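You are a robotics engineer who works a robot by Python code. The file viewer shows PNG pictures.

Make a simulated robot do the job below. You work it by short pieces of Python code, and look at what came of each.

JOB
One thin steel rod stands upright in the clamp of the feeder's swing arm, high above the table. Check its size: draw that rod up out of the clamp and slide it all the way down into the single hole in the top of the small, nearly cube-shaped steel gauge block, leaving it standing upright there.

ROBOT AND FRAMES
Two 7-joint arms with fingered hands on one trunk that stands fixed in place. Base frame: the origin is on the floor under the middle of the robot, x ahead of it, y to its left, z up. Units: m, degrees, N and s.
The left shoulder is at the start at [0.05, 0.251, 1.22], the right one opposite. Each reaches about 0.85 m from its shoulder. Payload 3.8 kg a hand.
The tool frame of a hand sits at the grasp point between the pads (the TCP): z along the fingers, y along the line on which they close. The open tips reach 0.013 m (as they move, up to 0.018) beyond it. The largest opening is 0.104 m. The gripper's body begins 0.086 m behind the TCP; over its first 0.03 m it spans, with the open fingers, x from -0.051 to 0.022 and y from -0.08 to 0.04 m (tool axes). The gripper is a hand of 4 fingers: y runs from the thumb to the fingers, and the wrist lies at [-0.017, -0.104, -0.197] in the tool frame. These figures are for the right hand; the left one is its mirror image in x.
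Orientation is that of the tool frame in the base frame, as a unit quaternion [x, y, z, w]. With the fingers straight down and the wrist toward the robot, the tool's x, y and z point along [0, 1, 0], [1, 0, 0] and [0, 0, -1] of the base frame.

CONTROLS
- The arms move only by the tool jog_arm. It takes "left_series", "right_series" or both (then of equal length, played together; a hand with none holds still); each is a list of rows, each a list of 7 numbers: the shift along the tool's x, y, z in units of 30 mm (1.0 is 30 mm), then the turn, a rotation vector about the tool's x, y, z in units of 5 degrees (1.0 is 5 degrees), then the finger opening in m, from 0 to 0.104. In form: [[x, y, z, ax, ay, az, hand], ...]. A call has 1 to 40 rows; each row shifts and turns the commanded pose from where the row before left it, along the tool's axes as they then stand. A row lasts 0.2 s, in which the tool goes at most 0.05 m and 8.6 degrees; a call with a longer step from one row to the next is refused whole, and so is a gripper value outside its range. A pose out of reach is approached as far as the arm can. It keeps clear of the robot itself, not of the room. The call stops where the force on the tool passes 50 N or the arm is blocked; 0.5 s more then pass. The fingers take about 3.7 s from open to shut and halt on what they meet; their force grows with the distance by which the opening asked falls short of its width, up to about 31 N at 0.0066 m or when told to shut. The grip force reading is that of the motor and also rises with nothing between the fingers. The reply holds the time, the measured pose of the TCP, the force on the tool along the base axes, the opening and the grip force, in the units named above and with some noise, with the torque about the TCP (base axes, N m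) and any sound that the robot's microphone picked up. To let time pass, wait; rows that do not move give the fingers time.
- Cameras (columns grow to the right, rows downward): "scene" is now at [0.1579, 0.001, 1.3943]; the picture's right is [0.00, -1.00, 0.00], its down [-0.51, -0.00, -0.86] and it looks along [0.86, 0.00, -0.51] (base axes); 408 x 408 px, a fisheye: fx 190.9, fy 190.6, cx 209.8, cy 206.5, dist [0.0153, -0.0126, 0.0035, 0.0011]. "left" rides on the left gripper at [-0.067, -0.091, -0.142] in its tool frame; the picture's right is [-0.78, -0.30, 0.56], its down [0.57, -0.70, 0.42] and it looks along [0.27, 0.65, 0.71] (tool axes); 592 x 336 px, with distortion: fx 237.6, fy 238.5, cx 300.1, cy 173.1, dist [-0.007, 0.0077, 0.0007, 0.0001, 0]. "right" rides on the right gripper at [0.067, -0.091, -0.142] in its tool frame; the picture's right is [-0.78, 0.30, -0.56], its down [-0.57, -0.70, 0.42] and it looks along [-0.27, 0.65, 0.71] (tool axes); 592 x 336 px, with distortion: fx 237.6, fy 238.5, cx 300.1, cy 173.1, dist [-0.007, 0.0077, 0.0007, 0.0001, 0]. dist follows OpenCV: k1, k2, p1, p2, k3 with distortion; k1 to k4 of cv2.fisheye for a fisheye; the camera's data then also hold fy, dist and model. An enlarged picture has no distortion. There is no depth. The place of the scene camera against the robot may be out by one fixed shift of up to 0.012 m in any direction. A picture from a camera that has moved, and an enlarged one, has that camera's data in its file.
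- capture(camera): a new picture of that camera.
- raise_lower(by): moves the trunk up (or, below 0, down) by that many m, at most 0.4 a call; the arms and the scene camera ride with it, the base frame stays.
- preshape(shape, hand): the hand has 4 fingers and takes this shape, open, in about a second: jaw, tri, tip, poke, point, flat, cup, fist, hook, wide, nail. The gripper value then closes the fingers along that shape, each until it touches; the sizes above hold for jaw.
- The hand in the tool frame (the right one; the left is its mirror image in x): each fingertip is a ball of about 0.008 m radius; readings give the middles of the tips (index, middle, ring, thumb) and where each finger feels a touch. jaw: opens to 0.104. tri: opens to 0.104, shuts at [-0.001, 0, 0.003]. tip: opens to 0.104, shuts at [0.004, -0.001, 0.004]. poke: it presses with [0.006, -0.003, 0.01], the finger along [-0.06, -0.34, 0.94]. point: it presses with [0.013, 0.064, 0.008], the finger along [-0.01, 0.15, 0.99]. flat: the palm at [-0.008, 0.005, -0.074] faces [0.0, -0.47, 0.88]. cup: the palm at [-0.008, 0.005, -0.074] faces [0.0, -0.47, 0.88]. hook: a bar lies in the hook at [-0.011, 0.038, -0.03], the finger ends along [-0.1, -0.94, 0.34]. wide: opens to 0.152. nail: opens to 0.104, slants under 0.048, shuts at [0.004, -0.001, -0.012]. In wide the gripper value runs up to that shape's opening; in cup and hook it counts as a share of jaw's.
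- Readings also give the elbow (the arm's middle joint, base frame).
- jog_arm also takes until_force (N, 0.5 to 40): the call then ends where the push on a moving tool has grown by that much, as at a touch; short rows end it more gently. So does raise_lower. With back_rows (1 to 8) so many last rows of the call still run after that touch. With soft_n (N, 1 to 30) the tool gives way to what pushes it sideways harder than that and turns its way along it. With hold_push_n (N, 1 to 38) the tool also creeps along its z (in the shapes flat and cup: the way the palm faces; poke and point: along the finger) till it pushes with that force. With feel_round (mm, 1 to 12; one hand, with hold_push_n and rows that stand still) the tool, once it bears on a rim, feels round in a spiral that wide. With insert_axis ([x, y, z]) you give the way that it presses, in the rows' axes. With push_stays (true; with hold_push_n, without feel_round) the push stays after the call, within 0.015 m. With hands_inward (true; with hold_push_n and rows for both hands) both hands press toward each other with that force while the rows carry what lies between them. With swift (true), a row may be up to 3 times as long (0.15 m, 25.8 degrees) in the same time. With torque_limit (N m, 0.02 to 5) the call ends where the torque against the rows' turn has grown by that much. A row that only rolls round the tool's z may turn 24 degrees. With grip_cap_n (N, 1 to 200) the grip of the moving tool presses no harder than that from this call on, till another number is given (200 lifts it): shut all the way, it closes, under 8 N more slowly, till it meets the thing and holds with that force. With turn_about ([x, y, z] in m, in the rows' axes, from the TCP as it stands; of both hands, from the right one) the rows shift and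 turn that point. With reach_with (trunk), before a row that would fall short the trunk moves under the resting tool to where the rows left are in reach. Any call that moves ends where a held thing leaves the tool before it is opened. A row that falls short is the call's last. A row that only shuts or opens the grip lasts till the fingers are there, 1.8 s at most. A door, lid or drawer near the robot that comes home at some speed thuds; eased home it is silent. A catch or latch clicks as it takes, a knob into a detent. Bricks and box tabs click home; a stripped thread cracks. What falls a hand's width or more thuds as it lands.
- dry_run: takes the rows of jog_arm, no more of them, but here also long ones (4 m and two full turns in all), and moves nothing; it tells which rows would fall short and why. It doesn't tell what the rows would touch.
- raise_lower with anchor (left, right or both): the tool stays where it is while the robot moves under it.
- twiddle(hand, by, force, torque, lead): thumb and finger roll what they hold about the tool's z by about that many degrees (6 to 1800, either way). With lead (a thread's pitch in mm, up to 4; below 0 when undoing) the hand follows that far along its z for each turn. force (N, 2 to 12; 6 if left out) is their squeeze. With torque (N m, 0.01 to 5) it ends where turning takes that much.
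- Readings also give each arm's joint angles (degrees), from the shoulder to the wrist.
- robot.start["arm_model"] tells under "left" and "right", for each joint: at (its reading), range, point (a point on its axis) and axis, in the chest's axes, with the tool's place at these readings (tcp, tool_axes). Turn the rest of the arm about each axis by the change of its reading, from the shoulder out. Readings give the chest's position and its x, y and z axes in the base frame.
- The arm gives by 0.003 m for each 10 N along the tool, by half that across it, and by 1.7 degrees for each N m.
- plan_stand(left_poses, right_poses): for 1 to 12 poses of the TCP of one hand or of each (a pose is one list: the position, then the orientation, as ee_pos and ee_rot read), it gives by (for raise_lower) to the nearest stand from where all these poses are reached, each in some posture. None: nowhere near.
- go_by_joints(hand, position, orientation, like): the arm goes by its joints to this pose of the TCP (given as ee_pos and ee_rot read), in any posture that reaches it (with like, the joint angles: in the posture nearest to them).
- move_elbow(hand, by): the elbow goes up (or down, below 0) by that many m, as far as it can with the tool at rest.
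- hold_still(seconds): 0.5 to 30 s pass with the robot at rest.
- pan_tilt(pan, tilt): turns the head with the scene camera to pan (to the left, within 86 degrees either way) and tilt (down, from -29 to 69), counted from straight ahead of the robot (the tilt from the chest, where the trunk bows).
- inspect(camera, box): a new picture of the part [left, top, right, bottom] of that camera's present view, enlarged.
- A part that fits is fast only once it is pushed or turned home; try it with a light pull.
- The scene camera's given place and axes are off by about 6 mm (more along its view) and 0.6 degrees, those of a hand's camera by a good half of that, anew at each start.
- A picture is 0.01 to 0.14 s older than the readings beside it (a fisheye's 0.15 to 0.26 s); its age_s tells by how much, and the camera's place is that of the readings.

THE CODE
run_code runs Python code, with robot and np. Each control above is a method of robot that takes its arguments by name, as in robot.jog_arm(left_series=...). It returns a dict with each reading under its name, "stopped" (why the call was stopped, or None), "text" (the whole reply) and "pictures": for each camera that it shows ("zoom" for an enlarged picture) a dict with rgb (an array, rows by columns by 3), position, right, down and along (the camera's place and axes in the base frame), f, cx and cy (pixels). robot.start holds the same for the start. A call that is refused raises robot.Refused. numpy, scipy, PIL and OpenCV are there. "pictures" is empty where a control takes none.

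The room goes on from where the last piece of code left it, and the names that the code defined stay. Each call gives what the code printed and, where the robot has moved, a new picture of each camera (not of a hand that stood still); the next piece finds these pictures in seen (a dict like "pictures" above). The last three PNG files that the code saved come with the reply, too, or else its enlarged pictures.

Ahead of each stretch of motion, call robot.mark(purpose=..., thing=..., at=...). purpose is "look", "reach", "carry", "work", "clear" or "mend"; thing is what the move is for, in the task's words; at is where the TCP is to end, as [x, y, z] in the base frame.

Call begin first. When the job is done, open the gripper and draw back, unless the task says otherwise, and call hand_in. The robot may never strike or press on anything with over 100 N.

Request:
begin()

```text
The code runs in /workdir/runs/start0.
time_s: 0.0
left_ee_pos: [0.4069, 0.2375, 1.4479]
left_ee_rot: [0.707, 0.707, -0.002, 0.0]
left_contact_force: [0.9, 0.1, -0.1]
left_moment: [-0.02, -0.01, -0.04]
left_gripper_width: 0.1037
left_grasp_force: 0.0
left_shape: jaw
left_fingertips: [[-0.0122, 0.0586, 0.0028], [0.0108, 0.0601, 0.0041], [0.0347, 0.0602, -0.0002], [-0.0005, -0.0599, 0.0014]]
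left_joint angles: [142.7, 40.0, -72.0, 86.3, -82.4, 115.4, -130.6]
left_elbow: [0.2192, 0.4336, 1.4235]
right_ee_pos: [0.4972, -0.0979, 1.487]
right_ee_rot: [0.707, 0.708, -0.001, -0.001]
right_contact_force: [-0.3, -1.2, 0.3]
right_moment: [-0.03, 0.0, 0.02]
right_gripper_width: 0.1039
right_grasp_force: 0.1
right_shape: jaw
right_fingertips: [[0.0118, 0.0587, 0.0028], [-0.0113, 0.0605, 0.0041], [-0.0341, 0.0587, -0.0007], [-0.0012, -0.0598, 0.0008]]
right_joint angles: [142.4, 8.7, -74.3, 47.2, -93.8, 109.9, -140.7]
right_elbow: [0.2592, -0.2728, 1.4665]
trunk travel left (down, up): [-0.371, 0.385]
chest position: [0.0333, 0.0024, 1.2205]
chest axes: [[0.9967, 0.0003, -0.0817], [-0.0004, 1.0, -0.0006], [0.0817, 0.0007, 0.9967]]
head pan, tilt: [0.1, 30.7]
at 0 s; pictures: scene, right, left
```

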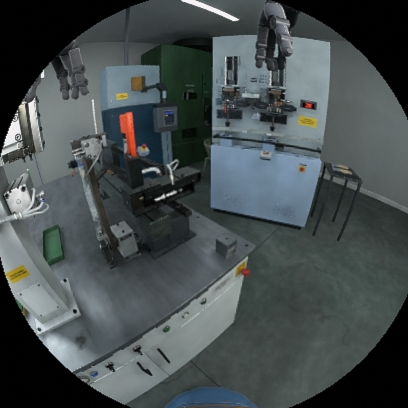

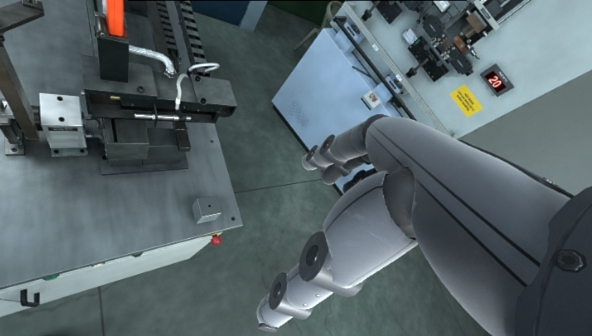

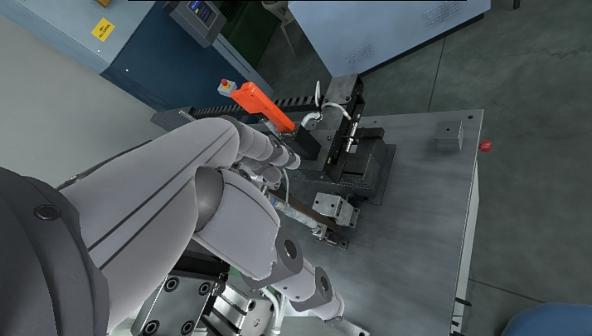

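```python
import cv2, json
from PIL import Image
print({k:(v if k!='pictures' else None) for k,v in robot.start.items() if k not in('text',)})
for c,p in robot.start['pictures'].items():
    print(c,{k:v for k,v in p.items() if k!='rgb'})
a=robot.inspect(camera='scene',box=[60,85,140,185])
b=robot.inspect(camera='scene',box=[200,220,260,280])
c=robot.inspect(camera='right',box=[175,180,245,240])
for z in (a,b,c):
    p=z['pictures']['zoom'];print({k:(v if k!='rgb' else v.shape) for k,v in p.items()})
```

```text
{'stopped': None, 'time_s': 0.0, 'left_ee_pos': [0.4069, 0.2375, 1.4479], 'left_ee_rot': [0.707, 0.707, -0.002, 0.0], 'left_contact_force': [0.9, 0.1, -0.1], 'left_moment': [-0.02, -0.01, -0.04], 'left_gripper_width': 0.1037, 'left_grasp_force': 0.0, 'left_shape': 'jaw', 'left_fingertips': [[-0.0122, 0.0586, 0.0028], [0.0108, 0.0601, 0.0041], [0.0347, 0.0602, -0.0002], [-0.0005, -0.0599, 0.0014]], 'left_joint angles': [142.7, 40.0, -72.0, 86.3, -82.4, 115.4, -130.6], 'left_elbow': [0.2192, 0.4336, 1.4235], 'right_ee_pos': [0.4972, -0.0979, 1.487], 'right_ee_rot': [0.707, 0.708, -0.001, -0.001], 'right_contact_force': [-0.3, -1.2, 0.3], 'right_moment': [-0.03, 0.0, 0.02], 'right_gripper_width': 0.1039, 'right_grasp_force': 0.1, 'right_shape': 'jaw', 'right_fingertips': [[0.0118, 0.0587, 0.0028], [-0.0113, 0.0605, 0.0041], [-0.0341, 0.0587, -0.0007], [-0.0012, -0.0598, 0.0008]], 'right_joint angles': [142.4, 8.7, -74.3, 47.2, -93.8, 109.9, -140.7], 'right_elbow': [0.2592, -0.2728, 1.4665], 'trunk travel left (down, up)': [-0.371, 0.385], 'chest position': [0.0333, 0.0024, 1.2205], 'chest axes': [[0.9967, 0.0003, -0.0817], [-0.0004, 1.0, -0.0006], [0.0817, 0.0007, 0.9967]], 'head pan, tilt': [0.1, 30.7], 'pictures': None, 'arm_model': {'left': {'at': [142.65, 39.99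, -72.04, 86.26, -82.43, 115.36, -130.57], 'range': [[-66.0, 170.0], [-23.0, 147.0], [-147.0, 147.0], [2.0, 144.0], [-164.0, 164.0], [-115.0, 115.0], [-172.0, 172.0]], 'point': [[0.0162, 0.1809, 0.0008], [0.0162, 0.2499, 0.0008], [0.061, 0.312, 0.0599], [0.1691, 0.4354, 0.2177], [0.1972, 0.3904, 0.3021], [0.2283, 0.2516, 0.4461], [0.2649, 0.2516, 0.4051]], 'axis': [[0.0001, -1.0, -0.0006], [-0.7968, -0.0004, 0.6042], [-0.4629, -0.6422, -0.6109], [0.8777, -0.2359, -0.417], [-0.1536, 0.6859, -0.7113], [0.5656, 0.6513, 0.5059], [-0.6664, -0.0005, 0.7456]], 'slides': [False, False, False, False, False, False, False], 'tcp': [0.3488, 0.2349, 0.259], 'tool_axes': [[-0.0012, 1.0, -0.0004], [0.9965, 0.0012, 0.0835], [0.0835, -0.0003, -0.9965]]}, 'right': {'at': [142.45, 8.68, -74.3, 47.18, -93.78, 109.93, -140.71], 'range': [[-66.0, 170.0], [-23.0, 147.0], [-147.0, 147.0], [2.0, 144.0], [-164.0, 164.0], [-115.0, 115.0], [-172.0, 172.0]], 'point': [[0.0163, -0.1824, 0.0005], [0.0163, -0.2514, 0.0005], [0.0743, -0.2661, 0.0765], [0.206, -0.2721, 0.262], [0.2516, -0.2378, 0.3438], [0.3153, -0.1174, 0.4935], [0.3519, -0.1173, 0.4525]], 'axis': [[0.0001, -1.0, -0.0006], [0.7946, 0.0004, -0.6071], [0.6001, -0.1514, 0.7854], [-0.7898, -0.2678, 0.5518], [0.3149, 0.595, 0.7395], [-0.4731, 0.7738, -0.4211], [0.6662, 0.0014, -0.7458]], 'slides': [False, False, False, False, False, False, False], 'tcp': [0.4357, -0.1003, 0.3063], 'tool_axes': [[-0.0011, 1.0, 0.0009], [0.9965, 0.001, 0.0832], [0.0832, 0.001, -0.9965]]}}}
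scene {'position': array([1.5790e-01, 1.0000e-03, 1.3943e+00]), 'right': array([ 1.6e-03, -1.0e+00,  6.0e-04]), 'down': array([-0.5127, -0.0014, -0.8586]), 'along': array([ 0.8586,  0.0011, -0.5127]), 'f': 190.9, 'cx': 209.8, 'cy': 206.5, 'fy': 190.6, 'dist': array([ 0.0153, -0.0126,  0.0035,  0.0011]), 'model': 'fisheye', 'age_s': 0.198}
right {'position': array([ 0.4072, -0.0317,  1.6313]), 'right': array([ 0.2984, -0.7752,  0.5568]), 'down': array([-0.7003, -0.5742, -0.4241]), 'along': array([ 0.6485, -0.2634, -0.7142]), 'f': 237.6, 'cx': 300.1, 'cy': 173.1, 'fy': 238.5, 'dist': array([-0.007 ,  0.0077,  0.0007,  0.0001,  0.    ]), 'model': 'radial', 'age_s': 0.04}
left {'position': array([0.3166, 0.1703, 1.5899]), 'right': array([-0.295 , -0.7768, -0.5563]), 'down': array([-0.703 ,  0.5708, -0.4242]), 'along': array([ 0.6471,  0.266 , -0.7145]), 'f': 237.6, 'cx': 300.1, 'cy': 173.1, 'fy': 238.5, 'dist': array([-0.007 ,  0.0077,  0.0007,  0.0001,  0.    ]), 'model': 'radial', 'age_s': 0.02}
{'position': array([1.5790e-01, 1.0000e-03, 1.3943e+00]), 'right': array([ 1.6e-03, -1.0e+00,  6.0e-04]), 'down': array([-0.5127, -0.0014, -0.8586]), 'along': array([ 0.8586,  0.0011, -0.5127]), 'f': 468.3, 'cx': 579.1, 'cy': 463.3, 'age_s': 0.198, 'rgb': (408, 408, 3)}
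{'position': array([1.5790e-01, 1.0000e-03, 1.3943e+00]), 'right': array([ 1.6e-03, -1.0e+00,  6.0e-04]), 'down': array([-0.5127, -0.0014, -0.8586]), 'along': array([ 0.8586,  0.0011, -0.5127]), 'f': 1186.8, 'cx': 68.2, 'cy': -84.5, 'age_s': 0.198, 'rgb': (408, 408, 3)}
{'position': array([ 0.4072, -0.0317,  1.6313]), 'right': array([ 0.2984, -0.7752,  0.5568]), 'down': array([-0.7003, -0.5742, -0.4241]), 'along': array([ 0.6485, -0.2634, -0.7142]), 'f': 1328.5, 'cx': 800.4, 'cy': -38.1, 'age_s': 0.04, 'rgb': (335, 592, 3)}
at 0 s; pictures: 002_zoom.png, 003_zoom.png, 004_zoom.png
```

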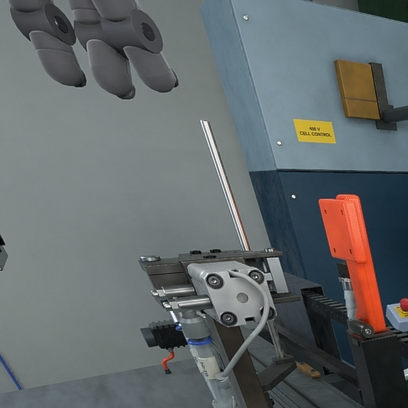

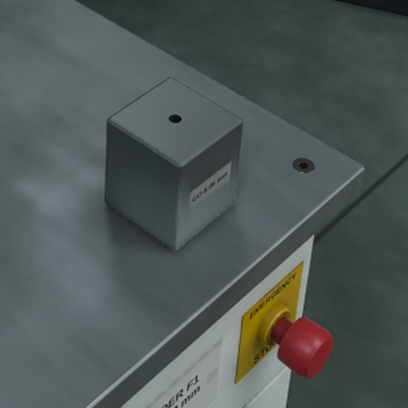

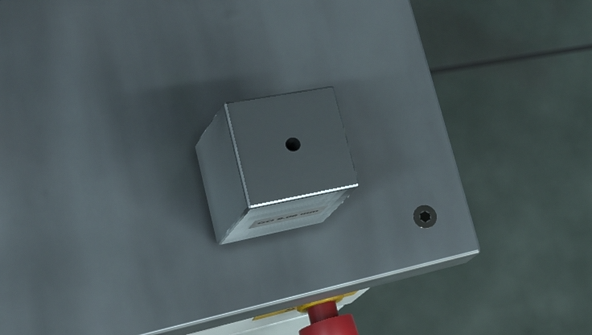

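```python
Z={}
Z['s_rod']=a['pictures']['zoom'];Z['s_blk']=b['pictures']['zoom'];Z['r_blk']=c['pictures']['zoom']
def insp(cam,box,name=None):
    p=robot.inspect(camera=cam,box=box)['pictures']['zoom']
    if name: Z[name]=p
    return p
insp('left',[420,105,490,165],'l_blk')
insp('left',[200,110,340,230],'l_rod')
insp('right',[0,0,120,140],'r_rod');
```

```text
at 0 s; pictures: 005_zoom.png, 006_zoom.png, 007_zoom.png
```

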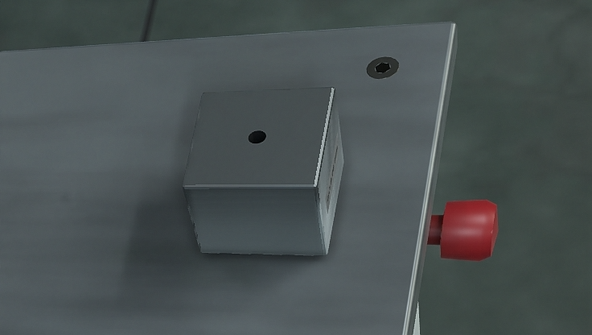

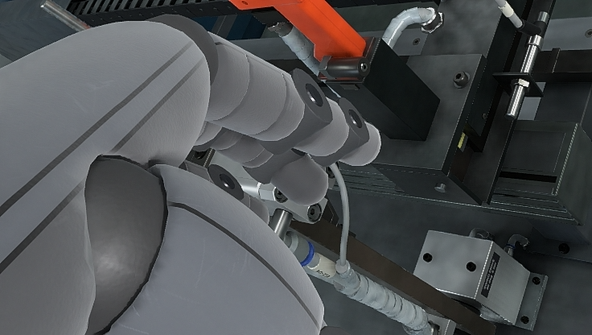

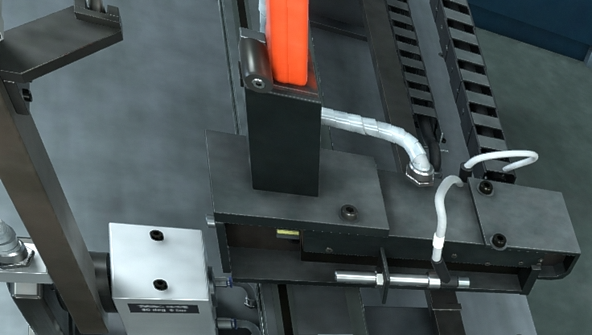

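```python
def ray(p,u,v):
    if 'model' in p and p.get('model')=='fisheye':
        K=np.array([[p['f'],0,p['cx']],[0,p['fy'],p['cy']],[0,0,1.]])
        x,y=cv2.fisheye.undistortPoints(np.array([[[u,v]]],float),K,np.array(p['dist'],float))[0,0]
    elif 'dist' in p:
        K=np.array([[p['f'],0,p['cx']],[0,p['fy'],p['cy']],[0,0,1.]])
        x,y=cv2.undistortPoints(np.array([[[u,v]]],float),K,np.array(p['dist'],float))[0,0]
    else:
        x,y=(u-p['cx'])/p['f'],(v-p['cy'])/p['f']
    d=np.array(p['along'])+x*np.array(p['right'])+y*np.array(p['down'])
    return np.array(p['position'],float),d/np.linalg.norm(d)
def proj(p,P):
    P=np.atleast_2d(P)-np.array(p['position'])
    Q=np.stack([P@p['right'],P@p['down'],P@p['along']],1)
    if 'dist' in p:
        K=np.array([[p['f'],0,p['cx']],[0,p['fy'],p['cy']],[0,0,1.]])
        if p.get('model')=='fisheye':
            return cv2.fisheye.projectPoints(Q[:,None,:].copy(),np.zeros(3),np.zeros(3),K,np.array(p['dist'],float))[0][:,0]
        return cv2.projectPoints(Q,np.zeros(3),np.zeros(3),K,np.array(p['dist'],float))[0][:,0]
    return np.stack([p['cx']+p['f']*Q[:,0]/Q[:,2],p['cy']+p['f']*Q[:,1]/Q[:,2]],1)
def tri(rs):
    A=np.zeros((3,3));b=np.zeros(3)
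    for o,d in rs:
        M=np.eye(3)-np.outer(d,d);A+=M;b+=M@o
    P=np.linalg.solve(A,b)
    return P,[round(float(np.linalg.norm(np.cross(P-o,d)))*1000,1) for o,d in rs]
def atz(r,z):
    o,d=r;return o+d*(z-o[2])/d[2]
np.set_printoptions(precision=4,suppress=True,linewidth=160)
h=[ray(Z['s_blk'],175,118.5),ray(Z['r_blk'],292.5,144.5),ray(Z['l_blk'],257,137)]
print('hole',tri(h),tri(h[1:]),tri(h[:2]),tri(h[::2]))
h=[ray(Z['s_blk'],303,164.5),ray(Z['r_blk'],425,216),ray(Z['l_blk'],382.5,68)]
print('screw',tri(h),tri(h[1:]))
print('rodtop',tri([ray(Z['s_rod'],204.5,121),ray(Z['l_rod'],47,7)]))
insp('left',[160,90,240,140],'l_rod2')
insp('scene',[75,90,125,150],'s_rod2')
insp('scene',[65,125,115,175],'s_clamp');
```

```text
hole (array([ 0.7358, -0.0634,  0.8959]), [4.0, 3.0, 5.6]) (array([ 0.7471, -0.0663,  0.8711]), [2.0, 2.0]) (array([ 0.7304, -0.0654,  0.9046]), [0.2, 0.2]) (array([ 0.7369, -0.0621,  0.8958]), [4.7, 4.7])
screw (array([ 0.7742, -0.1592,  0.8214]), [4.0, 3.8, 6.3]) (array([ 0.7904, -0.1676,  0.7868]), [1.8, 1.8])
rodtop (array([0.7456, 0.3895, 1.4479]), [5.1, 5.1])
at 0 s; pictures: 008_zoom.png, 009_zoom.png, 010_zoom.png
```

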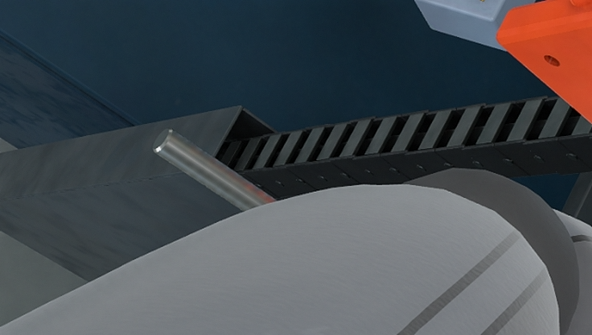

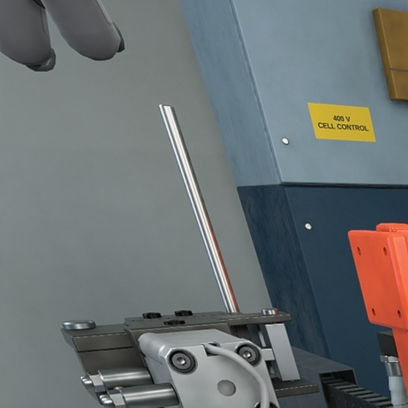

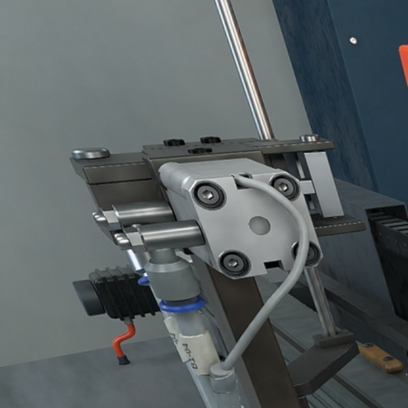

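```python
top=tri([ray(Z['s_rod2'],166,106),ray(Z['l_rod2'],162.5,141)]);print(top)
P=top[0]
def atr(r,P):
    o,d=r; t=np.dot(P[:2]-o[:2],d[:2])/np.dot(d[:2],d[:2]); return o+t*d
for n,k,uv in [('top','s_rod2',(166,106)),('clamp','s_rod2',(234,311)),('clamp','s_clamp',(267,138)),('low','s_clamp',(312,272)),('bot','s_clamp',(333,335))]:
    print(n,atr(ray(Z[k],*uv),P))
insp('scene',[212,230,242,260],'s_blk2')
insp('scene',[90,145,120,180],'s_low')
insp('right',[0,0,50,40],'r_low');
```

```text
(array([0.7516, 0.3922, 1.4486]), [4.2, 4.2])
top [0.7538 0.3888 1.4497]
clamp [0.7538 0.3889 1.3282]
clamp [0.7534 0.3895 1.3279]
low [0.7535 0.3893 1.2434]
bot [0.7535 0.3893 1.1988]
at 0 s; pictures: 011_zoom.png, 012_zoom.png, 013_zoom.png
```

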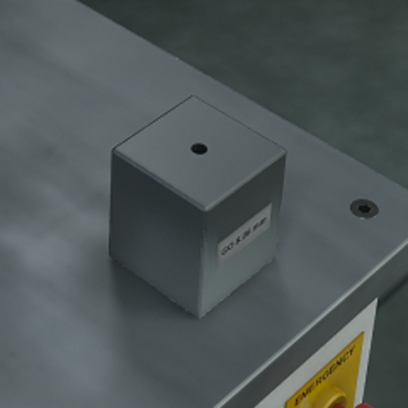

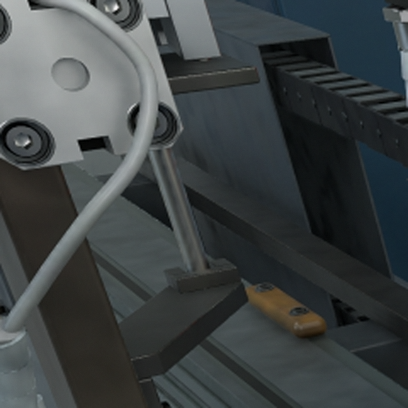

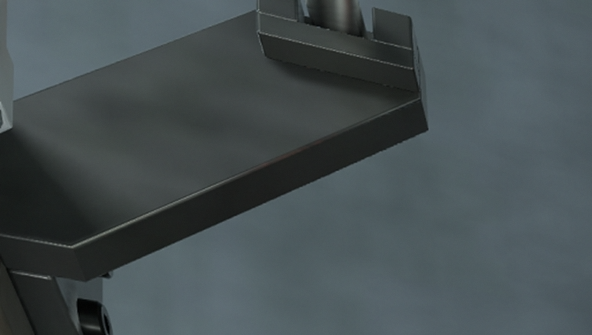

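```python
print(tri([ray(Z['s_low'],201,269),ray(Z['r_low'],337,25)]))
print('plate corner',tri([ray(Z['s_low'],247,298),ray(Z['r_low'],428,129)]))
# vertical line from three cameras
def tri2(rs):
    A=np.zeros((2,2));b=np.zeros(2)
    for o,d in rs:
        d=d[:2]/np.linalg.norm(d[:2]);M=np.eye(2)-np.outer(d,d);A+=M;b+=M@o[:2]
    P=np.linalg.solve(A,b)
    return P,[round(1000*float((P-o[:2])[0]*d[1]-(P-o[:2])[1]*d[0])/np.linalg.norm(d[:2]),1) for o,d in rs]
rs=[ray(Z['s_rod2'],166,106),ray(Z['l_rod2'],162.5,141),ray(Z['r_low'],337,25)]
print(tri2(rs))
for n,pts in [('s_blk',[(107,119),(171,77),(242,120),(180,165)]),('r_blk',[(225,103),(333,87),(357,185),(249,207)]),('l_blk',[(184,186),(203,92),(333,88),(316,186)])]:
    Q=np.array([atz(ray(Z[n],*q),0.89) for q in pts]);print(n,Q,np.linalg.norm(Q-np.roll(Q,1,0),axis=1))
insp('scene',[0,60,200,280],'s_wide')
insp('scene',[100,130,300,330],'s_wide2')
insp('scene',[223,242,237,256],'s_lab');
```

```text
(array([0.7436, 0.3842, 1.2028]), [1.3, 1.3])
plate corner (array([0.7446, 0.37  , 1.1904]), [1.0, 1.0])
(array([0.7499, 0.3919]), [np.float64(-4.7), np.float64(3.6), np.float64(1.1)])
s_blk [[ 0.7469 -0.0233  0.89  ]
 [ 0.79   -0.0677  0.89  ]
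 [ 0.7461 -0.1101  0.89  ]
 [ 0.7043 -0.067   0.89  ]] [0.061  0.0618 0.061  0.0601]
r_blk [[ 0.7369 -0.0233  0.89  ]
 [ 0.7798 -0.0666  0.89  ]
 [ 0.7364 -0.1089  0.89  ]
 [ 0.6936 -0.0662  0.89  ]] [0.0609 0.061  0.0606 0.0604]
l_blk [[ 0.7373 -0.0168  0.89  ]
 [ 0.7808 -0.0593  0.89  ]
 [ 0.7373 -0.1016  0.89  ]
 [ 0.6945 -0.0595  0.89  ]] [0.0605 0.0608 0.0606 0.06  ]
at 0 s; pictures: 014_zoom.png, 015_zoom.png, 016_zoom.png
```

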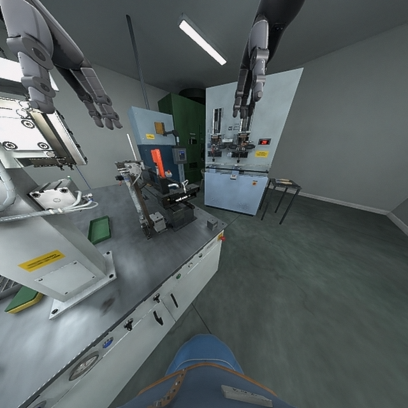

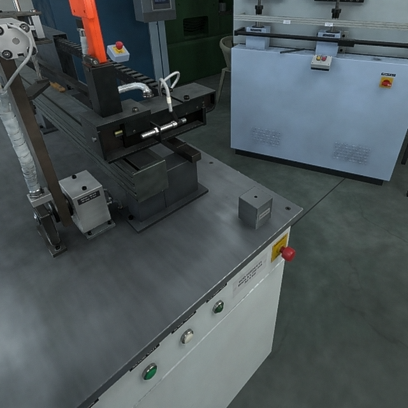

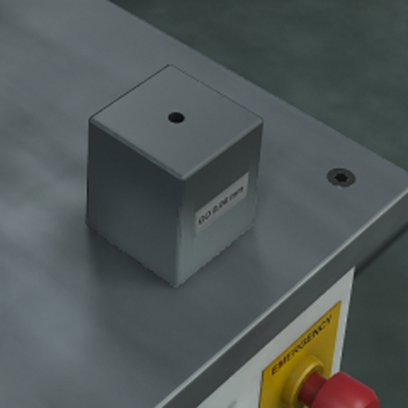

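```python
S0=robot.start['pictures']
def save(p,name,s=2,box=None,pts=None):
    im=p['rgb'] if isinstance(p,dict) else p
    im=np.ascontiguousarray(im);x0=y0=0
    if box: x0,y0=box[:2]; im=im[box[1]:box[3],box[0]:box[2]]
    im=cv2.resize(im,None,fx=s,fy=s,interpolation=cv2.INTER_CUBIC)
    if pts is not None:
        for u,v in pts:
            cv2.drawMarker(im,(int(round((u-x0+.5)*s-.5)),int(round((v-y0+.5)*s-.5))),(255,0,0),cv2.MARKER_CROSS,9,1)
    Image.fromarray(im).save(name)
save(S0['scene'],'a.png',3);save(S0['left'],'b.png',2);save(S0['right'],'c.png',2)
```

```text
at 0 s; pictures: a.png, b.png, c.png
```

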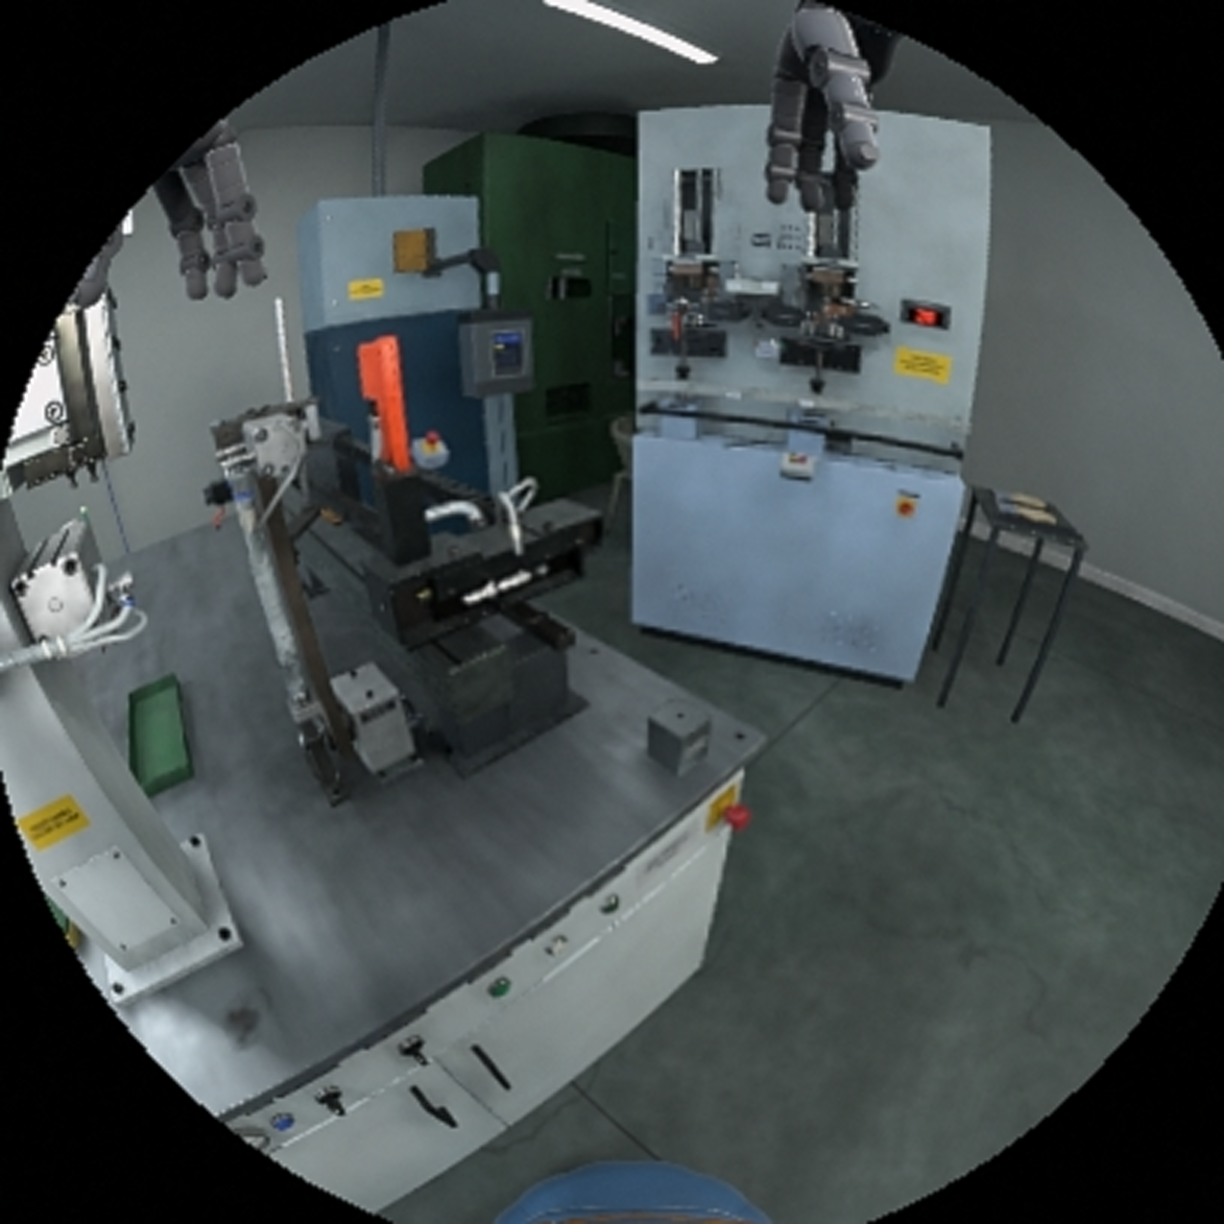

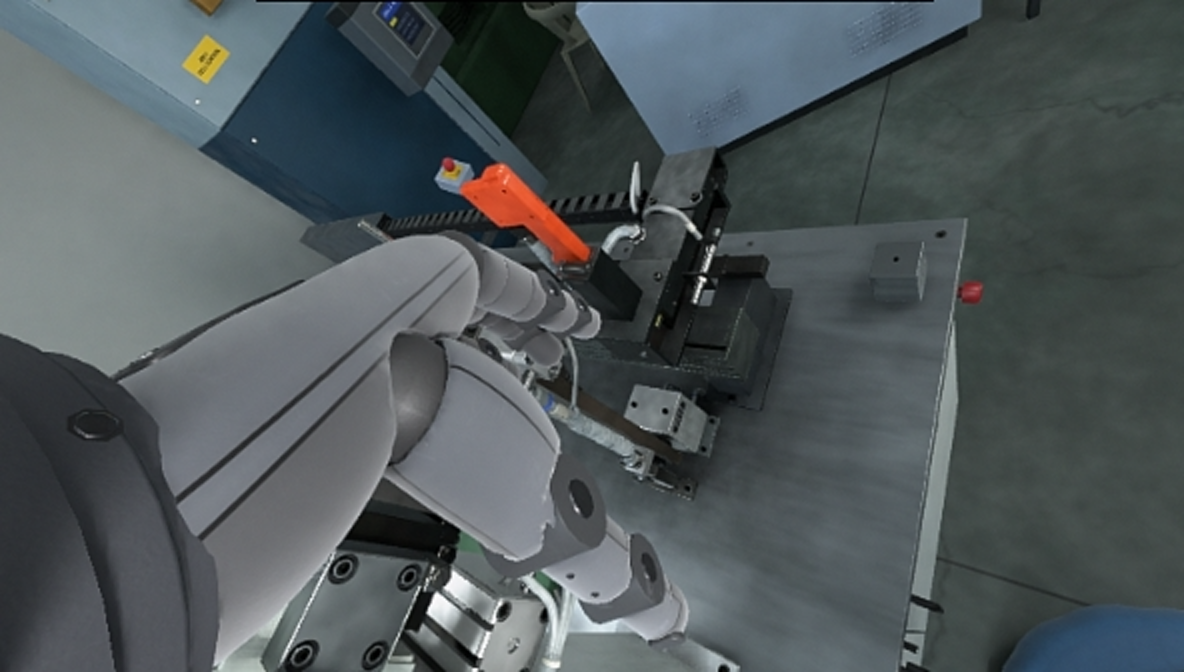

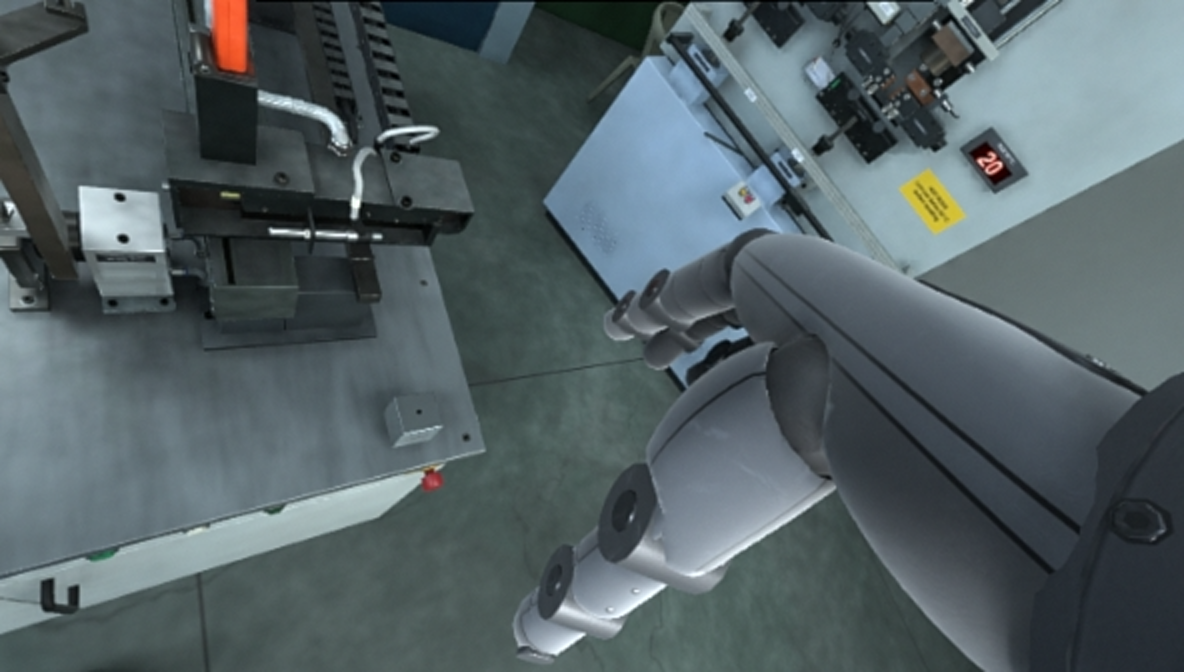

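```python
sr=lambda u,v:ray(S0['scene'],(u+.5)/3-.5,(v+.5)/3-.5)
lr=lambda u,v:ray(S0['left'],(u+.5)/2-.5,(v+.5)/2-.5)
rr=lambda u,v:ray(S0['right'],(u+.5)/2-.5,(v+.5)/2-.5)
print('press cyl',tri([sr(55,604),lr(515,645)]))
print('press bolt',tri([sr(225,933),lr(723,667)]),atz(sr(225,933),.825),atz(sr(195,841),.825),atz(sr(118,989),.825))
print('orange top',tri([sr(390,336),lr(500,165)]))
print('orange base',tri([sr(402,470),lr(585,258),rr(235,70)]))
print('cable',tri([sr(533,481),lr(636,163),rr(436,130)]))
print('slide corner',tri([sr(602,514),lr(716,148),rr(472,210)]))
print('slide corner2',tri([sr(388,588),lr(645,352),rr(168,180)]))
print('blue ring',tri([sr(243,496),lr(551,406)]))
print('press head dir',sr(130,452),sr(110,290),lr(455,545),lr(440,575))
from scipy.spatial.transform import Rotation as Rot, Slerp
from scipy.optimize import least_squares
AM=robot.start['arm_model']['left']
def fk(q,st,AM=AM):
    R=np.eye(3);t=np.zeros(3);pts=[]
    for i in range(7):
        p=np.array(AM['point'][i]);a=np.array(AM['axis'][i]);a=a/np.linalg.norm(a)
        pts.append(R@p+t)
        Ri=Rot.from_rotvec(a*np.radians(q[i]-AM['at'][i])).as_matrix()
        t=R@(p-Ri@p)+t;R=R@Ri
    C=np.array(st['chest axes']).T;c=np.array(st['chest position'])
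    return C@(R@np.array(AM['tcp'])+t)+c, C@R@np.array(AM['tool_axes']).T, np.array(pts)@C.T+c
st=robot.start
print(fk(st['left_joint angles'],st))
def Rh(az,pitch=0):
    R0=np.array([[0,0,-1],[0,1,0],[1,0,0.]]).T
    return Rot.from_euler('z',az,degrees=True).as_matrix()@Rot.from_euler('y',pitch,degrees=True).as_matrix()@R0
insp('left',[110,240,300,336],'l_press')
insp('scene',[0,80,60,230],'s_press');
```

```text
press cyl (array([0.4172, 0.4611, 1.2537]), [1.3, 1.3])
press bolt (array([0.3814, 0.4634, 0.8444]), [0.1, 0.1]) [0.3893 0.4796 0.825 ] [0.513  0.6044 0.825 ] [0.2642 0.6026 0.825 ]
orange top (array([0.7829, 0.2692, 1.3844]), [2.9, 2.9])
orange base (array([0.7853, 0.2753, 1.2236]), [4.3, 5.3, 2.9])
cable (array([1.0089, 0.1563, 1.1349]), [4.2, 5.2, 2.1])
slide corner (array([0.9577, 0.0481, 1.0977]), [4.7, 4.9, 0.8])
slide corner2 (array([0.7136, 0.2902, 1.1003]), [7.5, 10.4, 3.4])
blue ring (array([0.5865, 0.3574, 1.2687]), [3.3, 3.3])
press head dir (array([0.1579, 0.001 , 1.3943]), array([ 0.6516,  0.7526, -0.095 ])) (array([0.1579, 0.001 , 1.3943]), array([0.6535, 0.7406, 0.1565])) (array([0.3166, 0.1703, 1.5899]), array([ 0.3956,  0.6589, -0.6398])) (array([0.3166, 0.1703, 1.5899]), array([ 0.354 ,  0.692 , -0.6291]))
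(array([0.4015, 0.2376, 1.4503]), array([[-0.0005,  1.    ,  0.0025],
       [ 1.    ,  0.0005, -0.0002],
       [-0.0002,  0.0025, -1.    ]]), array([[0.0494, 0.1833, 1.2199],
       [0.0494, 0.2523, 1.2198],
       [0.0988, 0.3145, 1.2751],
       [0.2192, 0.4381, 1.4235],
       [0.254 , 0.3931, 1.5054],
       [0.2965, 0.2544, 1.6466],
       [0.3297, 0.2543, 1.6027]]))
at 0 s; pictures: 017_zoom.png, 018_zoom.png
```

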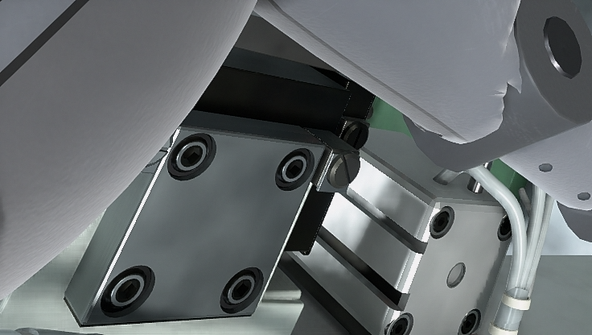

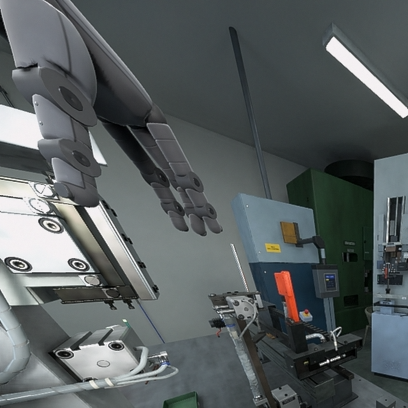

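```python
for a_,b_ in [((294,169),(79,265)),((243,288),(17,264)),((190,157),(53,225))]:
    print(tri([ray(Z['l_press'],*a_),ray(Z['s_press'],*b_)]))
print('tie',tri([ray(Z['l_press'],510,302),ray(Z['s_press'],102,383)]))
lo=np.array(AM['range'])[:,0];hi=np.array(AM['range'])[:,1]
def ik(P,R,q0,st,w=1e-3,elb=None):
    def f(q):
        p,r,pts=fk(q,st)
        e=[(p-P)*10,Rot.from_matrix(r@R.T).as_rotvec()*2,w*np.radians(q-q0)]
        if elb is not None: e.append([(pts[3][1]-elb)*1.0])
        return np.concatenate(e)
    s=least_squares(f,np.clip(q0,lo+.1,hi-.1),bounds=(lo,hi))
    p,r,pts=fk(s.x,st)
    return s.x,np.linalg.norm(p-P),pts
rng=np.random.default_rng(0)
for az in (0,-15,-30):
    print('az',az);seenq=[]
    for k in range(14):
        q0=np.array(st['left_joint angles']) if k==0 else rng.uniform(lo,hi)
        q,e,pts=ik(np.array([.748,.39,1.40]),Rh(az),q0,st,elb=.33)
        if e<.002 and not any(np.abs(q-s).max()<15 for s in seenq):
            seenq.append(q);print(k,q.round(0),pts[3],pts[5])
def quat(R): return Rot.from_matrix(R).as_quat().tolist()
print(robot.plan_stand(left_poses=[[.748,.39,1.40]+quat(Rh(-15)),[.748,.39,1.56]+quat(Rh(-15)),[.736,-.064,1.12]+quat(Rh(-55)),[.736,-.064,1.03]+quat(Rh(-55))])['text'])
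```

```text
(array([0.436 , 0.4061, 1.3969]), [1.9, 1.9])
(array([0.4054, 0.4351, 1.3975]), [0.7, 0.7])
(array([0.4357, 0.4024, 1.4401]), [2.6, 2.6])
tie (array([0.3991, 0.4568, 1.2247]), [1.0, 1.0])
az 0
0 [ 142.   25. -147.   74. -137.   59.   14.] [0.2698 0.3758 1.4224] [0.552  0.2848 1.3835]
1 [ 78.  15. -16.  75. 153.  70. -59.] [0.3579 0.33   1.1597] [0.5515 0.2856 1.3833]
4 [-59. 142.  75.  74.  22. -72. 172.] [0.2952 0.4286 1.3355] [0.5527 0.2843 1.3841]
6 [ -46.  147.   51.   75. -147.   66.    4.] [0.2792 0.4088 1.3859] [0.5517 0.2854 1.3834]
8 [ 142.   25. -147.   75.   43.  -59. -166.] [0.2697 0.3758 1.4224] [0.552  0.2848 1.3834]
11 [ 78.  15. -16.  75. -27. -70. 121.] [0.3579 0.33   1.1597] [0.5515 0.2855 1.3832]
az -15
0 [ 145.   34. -147.   79. -147.   43.   15.] [0.2457 0.4194 1.4158] [0.5319 0.3388 1.3837]
2 [ 75.   6.   7.  79. 164.  60. -87.] [0.3611 0.2925 1.1419] [0.5316 0.3386 1.3832]
5 [ -34.  147.   31.   79.   33.  -42. -163.] [0.2443 0.4154 1.4206] [0.5313 0.3398 1.3833]
6 [ 127.   45. -112.   79.   26.  -52.  172.] [0.2631 0.4624 1.3425] [0.5322 0.3389 1.3847]
8 [ 100.   45.  -68.   79. -164.   60.  -31.] [0.2926 0.463  1.2552] [0.5319 0.3395 1.3854]
10 [-53. 135.  68.  79.  26. -52. 172.] [0.2631 0.4624 1.3425] [0.5322 0.3389 1.3847]
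11 [ 75.  14.  -2.  79. -11. -61. 102.] [0.354  0.33   1.1425] [0.5312 0.3399 1.3832]
az -30
0 [ 145.   40. -147.   76. -157.   23.   18.] [0.2324 0.449  1.4006] [0.5264 0.3968 1.3839]
1 [-46. 132.  55.  76.  32. -28. 172.] [0.2395 0.4763 1.3561] [0.5265 0.3975 1.3856]
2 [  75.   22.   -2.   76. -164.   57.  -90.] [0.3418 0.3718 1.149 ] [0.5257 0.3995 1.3833]
4 [ -31.  147.   20.   76. -164.   20.   36.] [0.2308 0.4216 1.4279] [0.5259 0.395  1.3868]
5 [ 76.  13.  10.  76.  10. -59.  80.] [0.3551 0.33   1.147 ] [0.5256 0.3977 1.3833]
6 [145.  -3. 147.  76. -33. -32. -37.] [0.2752 0.2511 1.4519] [0.5258 0.3993 1.3834]
12 [ 145.   40. -147.   76.   23.  -23. -162.] [0.2324 0.449  1.4006] [0.5264 0.3968 1.3838]
13 [  97.  -16.   62.   76.  164.   58. -145.] [0.3655 0.188  1.2479] [0.5263 0.3986 1.3866]
by: 0.0
at 0 s; pictures: scene
```

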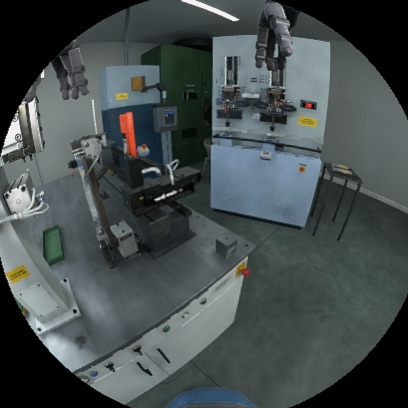

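```python
def fam(P,R,st,n=60):
    out=[]
    for k in range(n):
        q0=rng.uniform(lo,hi);q0[0]=rng.uniform(20,170);q0[1]=rng.uniform(-20,80);q0[4]=rng.uniform(-164,0);q0[5]=rng.uniform(10,110)
        q,e,pts=ik(np.array(P),R,q0,st)
        if e<.001 and q[0]>0 and q[5]>0 and q[4]<60 and not any(np.abs(q-s[0]).max()<12 for s in out): out.append((q,pts[3],pts[5]))
    for o in sorted(out,key=lambda o:o[0][2]): print('  ',o[0].round(0),o[1].round(3),o[2].round(3))
for P,az in [([.748,.39,1.40],10),([.748,.39,1.56],10),([.736,-.064,1.12],-50),([.736,-.064,1.03],-50)]:
    print(P,az);fam(P,Rh(az),st,30)
def pose(st): return np.array(st['left_ee_pos'],float),Rot.from_quat(st['left_ee_rot']).as_matrix()
def rows_from(P0,R0,poses,grips):
    rows=[]
    for (P,R),g in zip(poses,grips):
        rows.append((R0.T@(P-P0)/.03).tolist()+(np.degrees(Rot.from_matrix(R0.T@R).as_rotvec())/5).tolist()+[float(g)])
        P0,R0=P,R
    return rows
P0,R0=pose(st)
def bez(C,s):
    C=[np.array(c,float) for c in C]
    while len(C)>1: C=[a*(1-s)+b*s for a,b in zip(C,C[1:])]
    return C[0]
def slerp(Ra,Rb,s): return Ra@Rot.from_rotvec(Rot.from_matrix(Ra.T@Rb).as_rotvec()*s).as_matrix()
ss=np.linspace(0,1,25)[1:]
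poses=[(bez([P0,[.58,.24,1.45],[.69,.37,1.42]],s),slerp(R0,Rh(10),s)) for s in ss]
r=robot.dry_run(left_series=rows_from(P0,R0,poses,[.06]*24));print(r['text'],r.keys())
```

```text
[0.748, 0.39, 1.4] 10
   [ 137.   22. -141.   68. -135.   71.   10.] [0.292 0.354 1.408] [0.573 0.253 1.383]
   [ 115.   32.  -97.   68. -164.   83.  -11.] [0.32  0.4   1.319] [0.573 0.253 1.383]
   [139. -19. 147.  68. -75.  28.  24.] [0.29  0.163 1.418] [0.573 0.253 1.383]
[0.748, 0.39, 1.56] 10
   [ 138.    8. -147.   29. -108.   58.  -22.] [0.3   0.28  1.423] [0.573 0.253 1.543]
   [ 135.   11. -130.   29. -123.   62.  -25.] [0.305 0.291 1.414] [0.573 0.253 1.543]
   [ 128.   14.  -97.   29. -151.   67.  -31.] [0.318 0.301 1.393] [0.573 0.253 1.543]
   [ 124.   14.  -82.   29. -164.   69.  -35.] [0.325 0.301 1.383] [0.573 0.253 1.543]
   [127. -14.  92.  29.  31.  41. -50.] [0.321 0.204 1.389] [0.573 0.253 1.543]
   [132. -13. 114.  29.   4.  39. -41.] [0.312 0.208 1.405] [0.573 0.253 1.543]
   [136. -10. 134.  29. -21.  40. -34.] [0.304 0.217 1.416] [0.573 0.253 1.543]
   [138.  -8. 147.  29. -38.  42. -29.] [0.3   0.225 1.423] [0.573 0.253 1.543]
[0.736, -0.064, 1.12] -50
[0.736, -0.064, 1.03] -50
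every row is in reach
left fingertips at the last pose, as now bent (base frame): [[0.681, 0.427, 1.434], [0.681, 0.428, 1.411], [0.678, 0.428, 1.387], [0.699, 0.31, 1.422]] dict_keys(['stopped', 'text', 'every row is in reach', 'left fingertips at the last pose, as now bent (base frame)', 'pictures'])
at 0 s; pictures: scene
```

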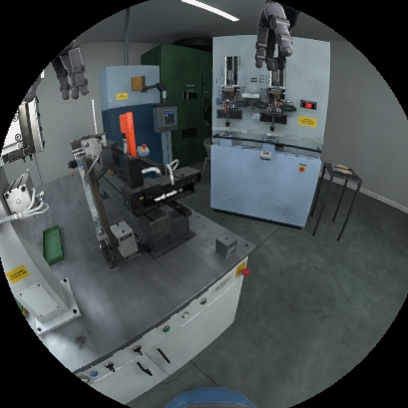

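```python
def fam(P,R,st,n=60,thr=20):
    out=[]
    for k in range(n):
        q0=rng.uniform(lo,hi);q0[0]=rng.uniform(20,170);q0[1]=rng.uniform(-20,80)
        q,e,pts=ik(np.array(P),R,q0,st)
        if e<.001 and q[0]>0 and not any(np.abs(q-s[0]).max()<thr for s in out): out.append((q,pts[3],pts[5]))
    for o in sorted(out,key=lambda o:(o[0][5]>0,o[0][2])): print('  ',o[0].round(0),o[1].round(3),o[2].round(3))
for P,az in [([.736,-.064,1.12],-50),([.736,-.064,1.03],-50),([.736,-.064,1.03],-70),([.736,-.064,1.03],-30)]:
    print(P,az);fam(P,Rh(az),st,30)
for az in (-30,-50,-70,-85):
    poses=[(bez([P0,[.58,.24,1.45],[.69,.37,1.42]],s),slerp(R0,Rh(10),s)) for s in np.linspace(0,1,7)[1:]]
    poses+=[(np.array(P),Rh(a_)) for P,a_ in [([.748,.39,1.40],10),([.748,.39,1.56],10),([.69,.25,1.55],-5),([.70,.05,1.35],az*.7),([.736,-.064,1.12],az),([.736,-.064,1.03],az)]]
    r=robot.dry_run(left_series=rows_from(P0,R0,poses,[.06]*40));print(az,r['text'])
```

```text
[0.736, -0.064, 1.12] -50
   [ 111.   -9. -147.   68.    7.  -53. -123.] [0.359 0.184 1.285] [0.53  0.019 1.103]
   [ 100.    2. -124.   68.   -4.  -53. -144.] [0.372 0.236 1.236] [0.53  0.019 1.103]
   [  80.    7.  -89.   68.  -18.  -49. -172.] [0.363 0.265 1.141] [0.53  0.019 1.103]
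   [ 50. -11. -30.  68. -31. -31. 132.] [0.289 0.175 1.017] [0.53  0.019 1.103]
   [ 45. -23. -11.  68. -27. -24. 106.] [0.263 0.121 1.015] [0.53  0.019 1.103]
   [ 84.   7. -95.  68. 164.  50.  13.] [0.367 0.264 1.157] [0.53  0.019 1.103]
   [ 51.  -9. -34.  68. 149.  32. -43.] [0.296 0.187 1.021] [0.53  0.019 1.103]
[0.736, -0.064, 1.03] -50
   [  96.  -10. -147.   57.   -2.  -54. -122.] [0.364 0.178 1.205] [0.53  0.019 1.013]
   [  75.    3.  -98.   57.  -29.  -47. -156.] [0.353 0.241 1.109] [0.53  0.019 1.013]
   [ 49.  -6. -42.  57. -53. -26. 166.] [0.289 0.197 1.009] [0.53  0.019 1.013]
   [ 41. -23.  -8.  57. -50. -10. 126.] [0.249 0.122 1.001] [0.53  0.019 1.013]
   [ 68.   3. -84.  57. 144.  43.  16.] [0.341 0.242 1.08 ] [0.53  0.019 1.013]
   [ 56.  -1. -58.  57. 132.  33.  -2.] [0.31  0.222 1.03 ] [0.53  0.019 1.013]
   [ 44. -14. -25.  57. 123.  18. -29.] [0.266 0.16  0.998] [0.53  0.019 1.013]
   [ 41. -23.  -8.  57. 130.  10. -54.] [0.249 0.122 1.001] [0.53  0.019 1.013]
[0.736, -0.064, 1.03] -70
   [  86.    4. -122.   51.  -52.  -33. -110.] [0.367 0.25  1.158] [0.571 0.085 1.013]
   [  57.    2.  -51.   51.  -59.   -2. -172.] [0.317 0.242 1.038] [0.571 0.085 1.013]
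   [ 56.   2. -49.  51. -45.  -2. 172.] [0.315 0.239 1.036] [0.571 0.085 1.013]
   [ 56.   1. -47.  51. -13.  -1. 138.] [0.314 0.237 1.033] [0.571 0.085 1.013]
   [ 55.   0. -45.  51.  38.  -1.  85.] [0.311 0.233 1.031] [0.571 0.085 1.013]
   [ 49.  -8. -23.  51.  73. -12.  28.] [0.293 0.196 1.014] [0.571 0.085 1.013]
   [ 48. -23.  10.  51.  59. -27.   8.] [0.275 0.131 1.022] [0.571 0.085 1.013]
   [  93.   -2. -143.   51.  139.   40.   82.] [0.37  0.222 1.188] [0.571 0.085 1.013]
   [ 58.   3. -53.  51. 112.   3.  19.] [0.319 0.245 1.041] [0.571 0.085 1.013]
   [ 56.   2. -49.  51. 135.   2.  -8.] [0.315 0.239 1.036] [0.571 0.085 1.013]
   [  55.    1.  -46.   51. -164.    1.  -72.] [0.313 0.235 1.032] [0.571 0.085 1.013]
   [  47.  -19.    1.   51. -117.   23. -167.] [0.278 0.149 1.016] [0.571 0.085 1.013]
[0.736, -0.064, 1.03] -30
   [  92.  -21. -147.   46.   24.  -66. -137.] [0.344 0.123 1.182] [ 0.514 -0.056  1.013]
   [  77.  -10. -106.   46.  -13.  -68. -158.] [0.345 0.167 1.12 ] [ 0.514 -0.056  1.013]
   [  66.  -10.  -79.   46.  -36.  -63. -170.] [0.326 0.169 1.074] [ 0.514 -0.056  1.013]
   [ 67. -10. -83.  46. 147.  63.  12.] [0.33 0.17 1.08] [ 0.514 -0.056  1.013]
   [ 48. -23. -27.  46.  97.  42.  -5.] [0.268 0.114 1.025] [ 0.514 -0.056  1.013]
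-30 every row is in reach
left fingertips at the last pose, as now bent (base frame): [[0.768, -0.015, 1.044], [0.769, -0.014, 1.021], [0.766, -0.012, 0.997], [0.706, -0.117, 1.031]]
-50 left hand would fall short: row 11, 12 (row 11: joint 3, 5 at its end (1 is at the shoulder); short by 0.065 m and 4.0 degrees; another posture of the arm reaches the last pose; with reach_with the robot looks for a place from which the rows are in reach)
left fingertips at the last pose, as now bent (base frame): [[0.783, -0.029, 1.044], [0.784, -0.029, 1.021], [0.782, -0.026, 0.997], [0.69, -0.104, 1.031]]
-70 left hand would fall short: row 11, 12 (row 11: joint 5 at its end (1 is at the shoulder); short by 0.229 m and 19.0 degrees; another posture of the arm reaches the last pose; with reach_with the robot looks for a place from which the rows are in reach)
left fingertips at the last pose, as now bent (base frame): [[0.792, -0.047, 1.044], [0.793, -0.048, 1.021], [0.792, -0.044, 0.997], [0.68, -0.086, 1.031]]
-85 every row is in reach
left fingertips at the last pose, as now bent (base frame): [[0.795, -0.062, 1.044], [0.796, -0.063, 1.021], [0.795, -0.059, 0.997], [0.676, -0.071, 1.031]]
at 0 s; pictures: scene
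```

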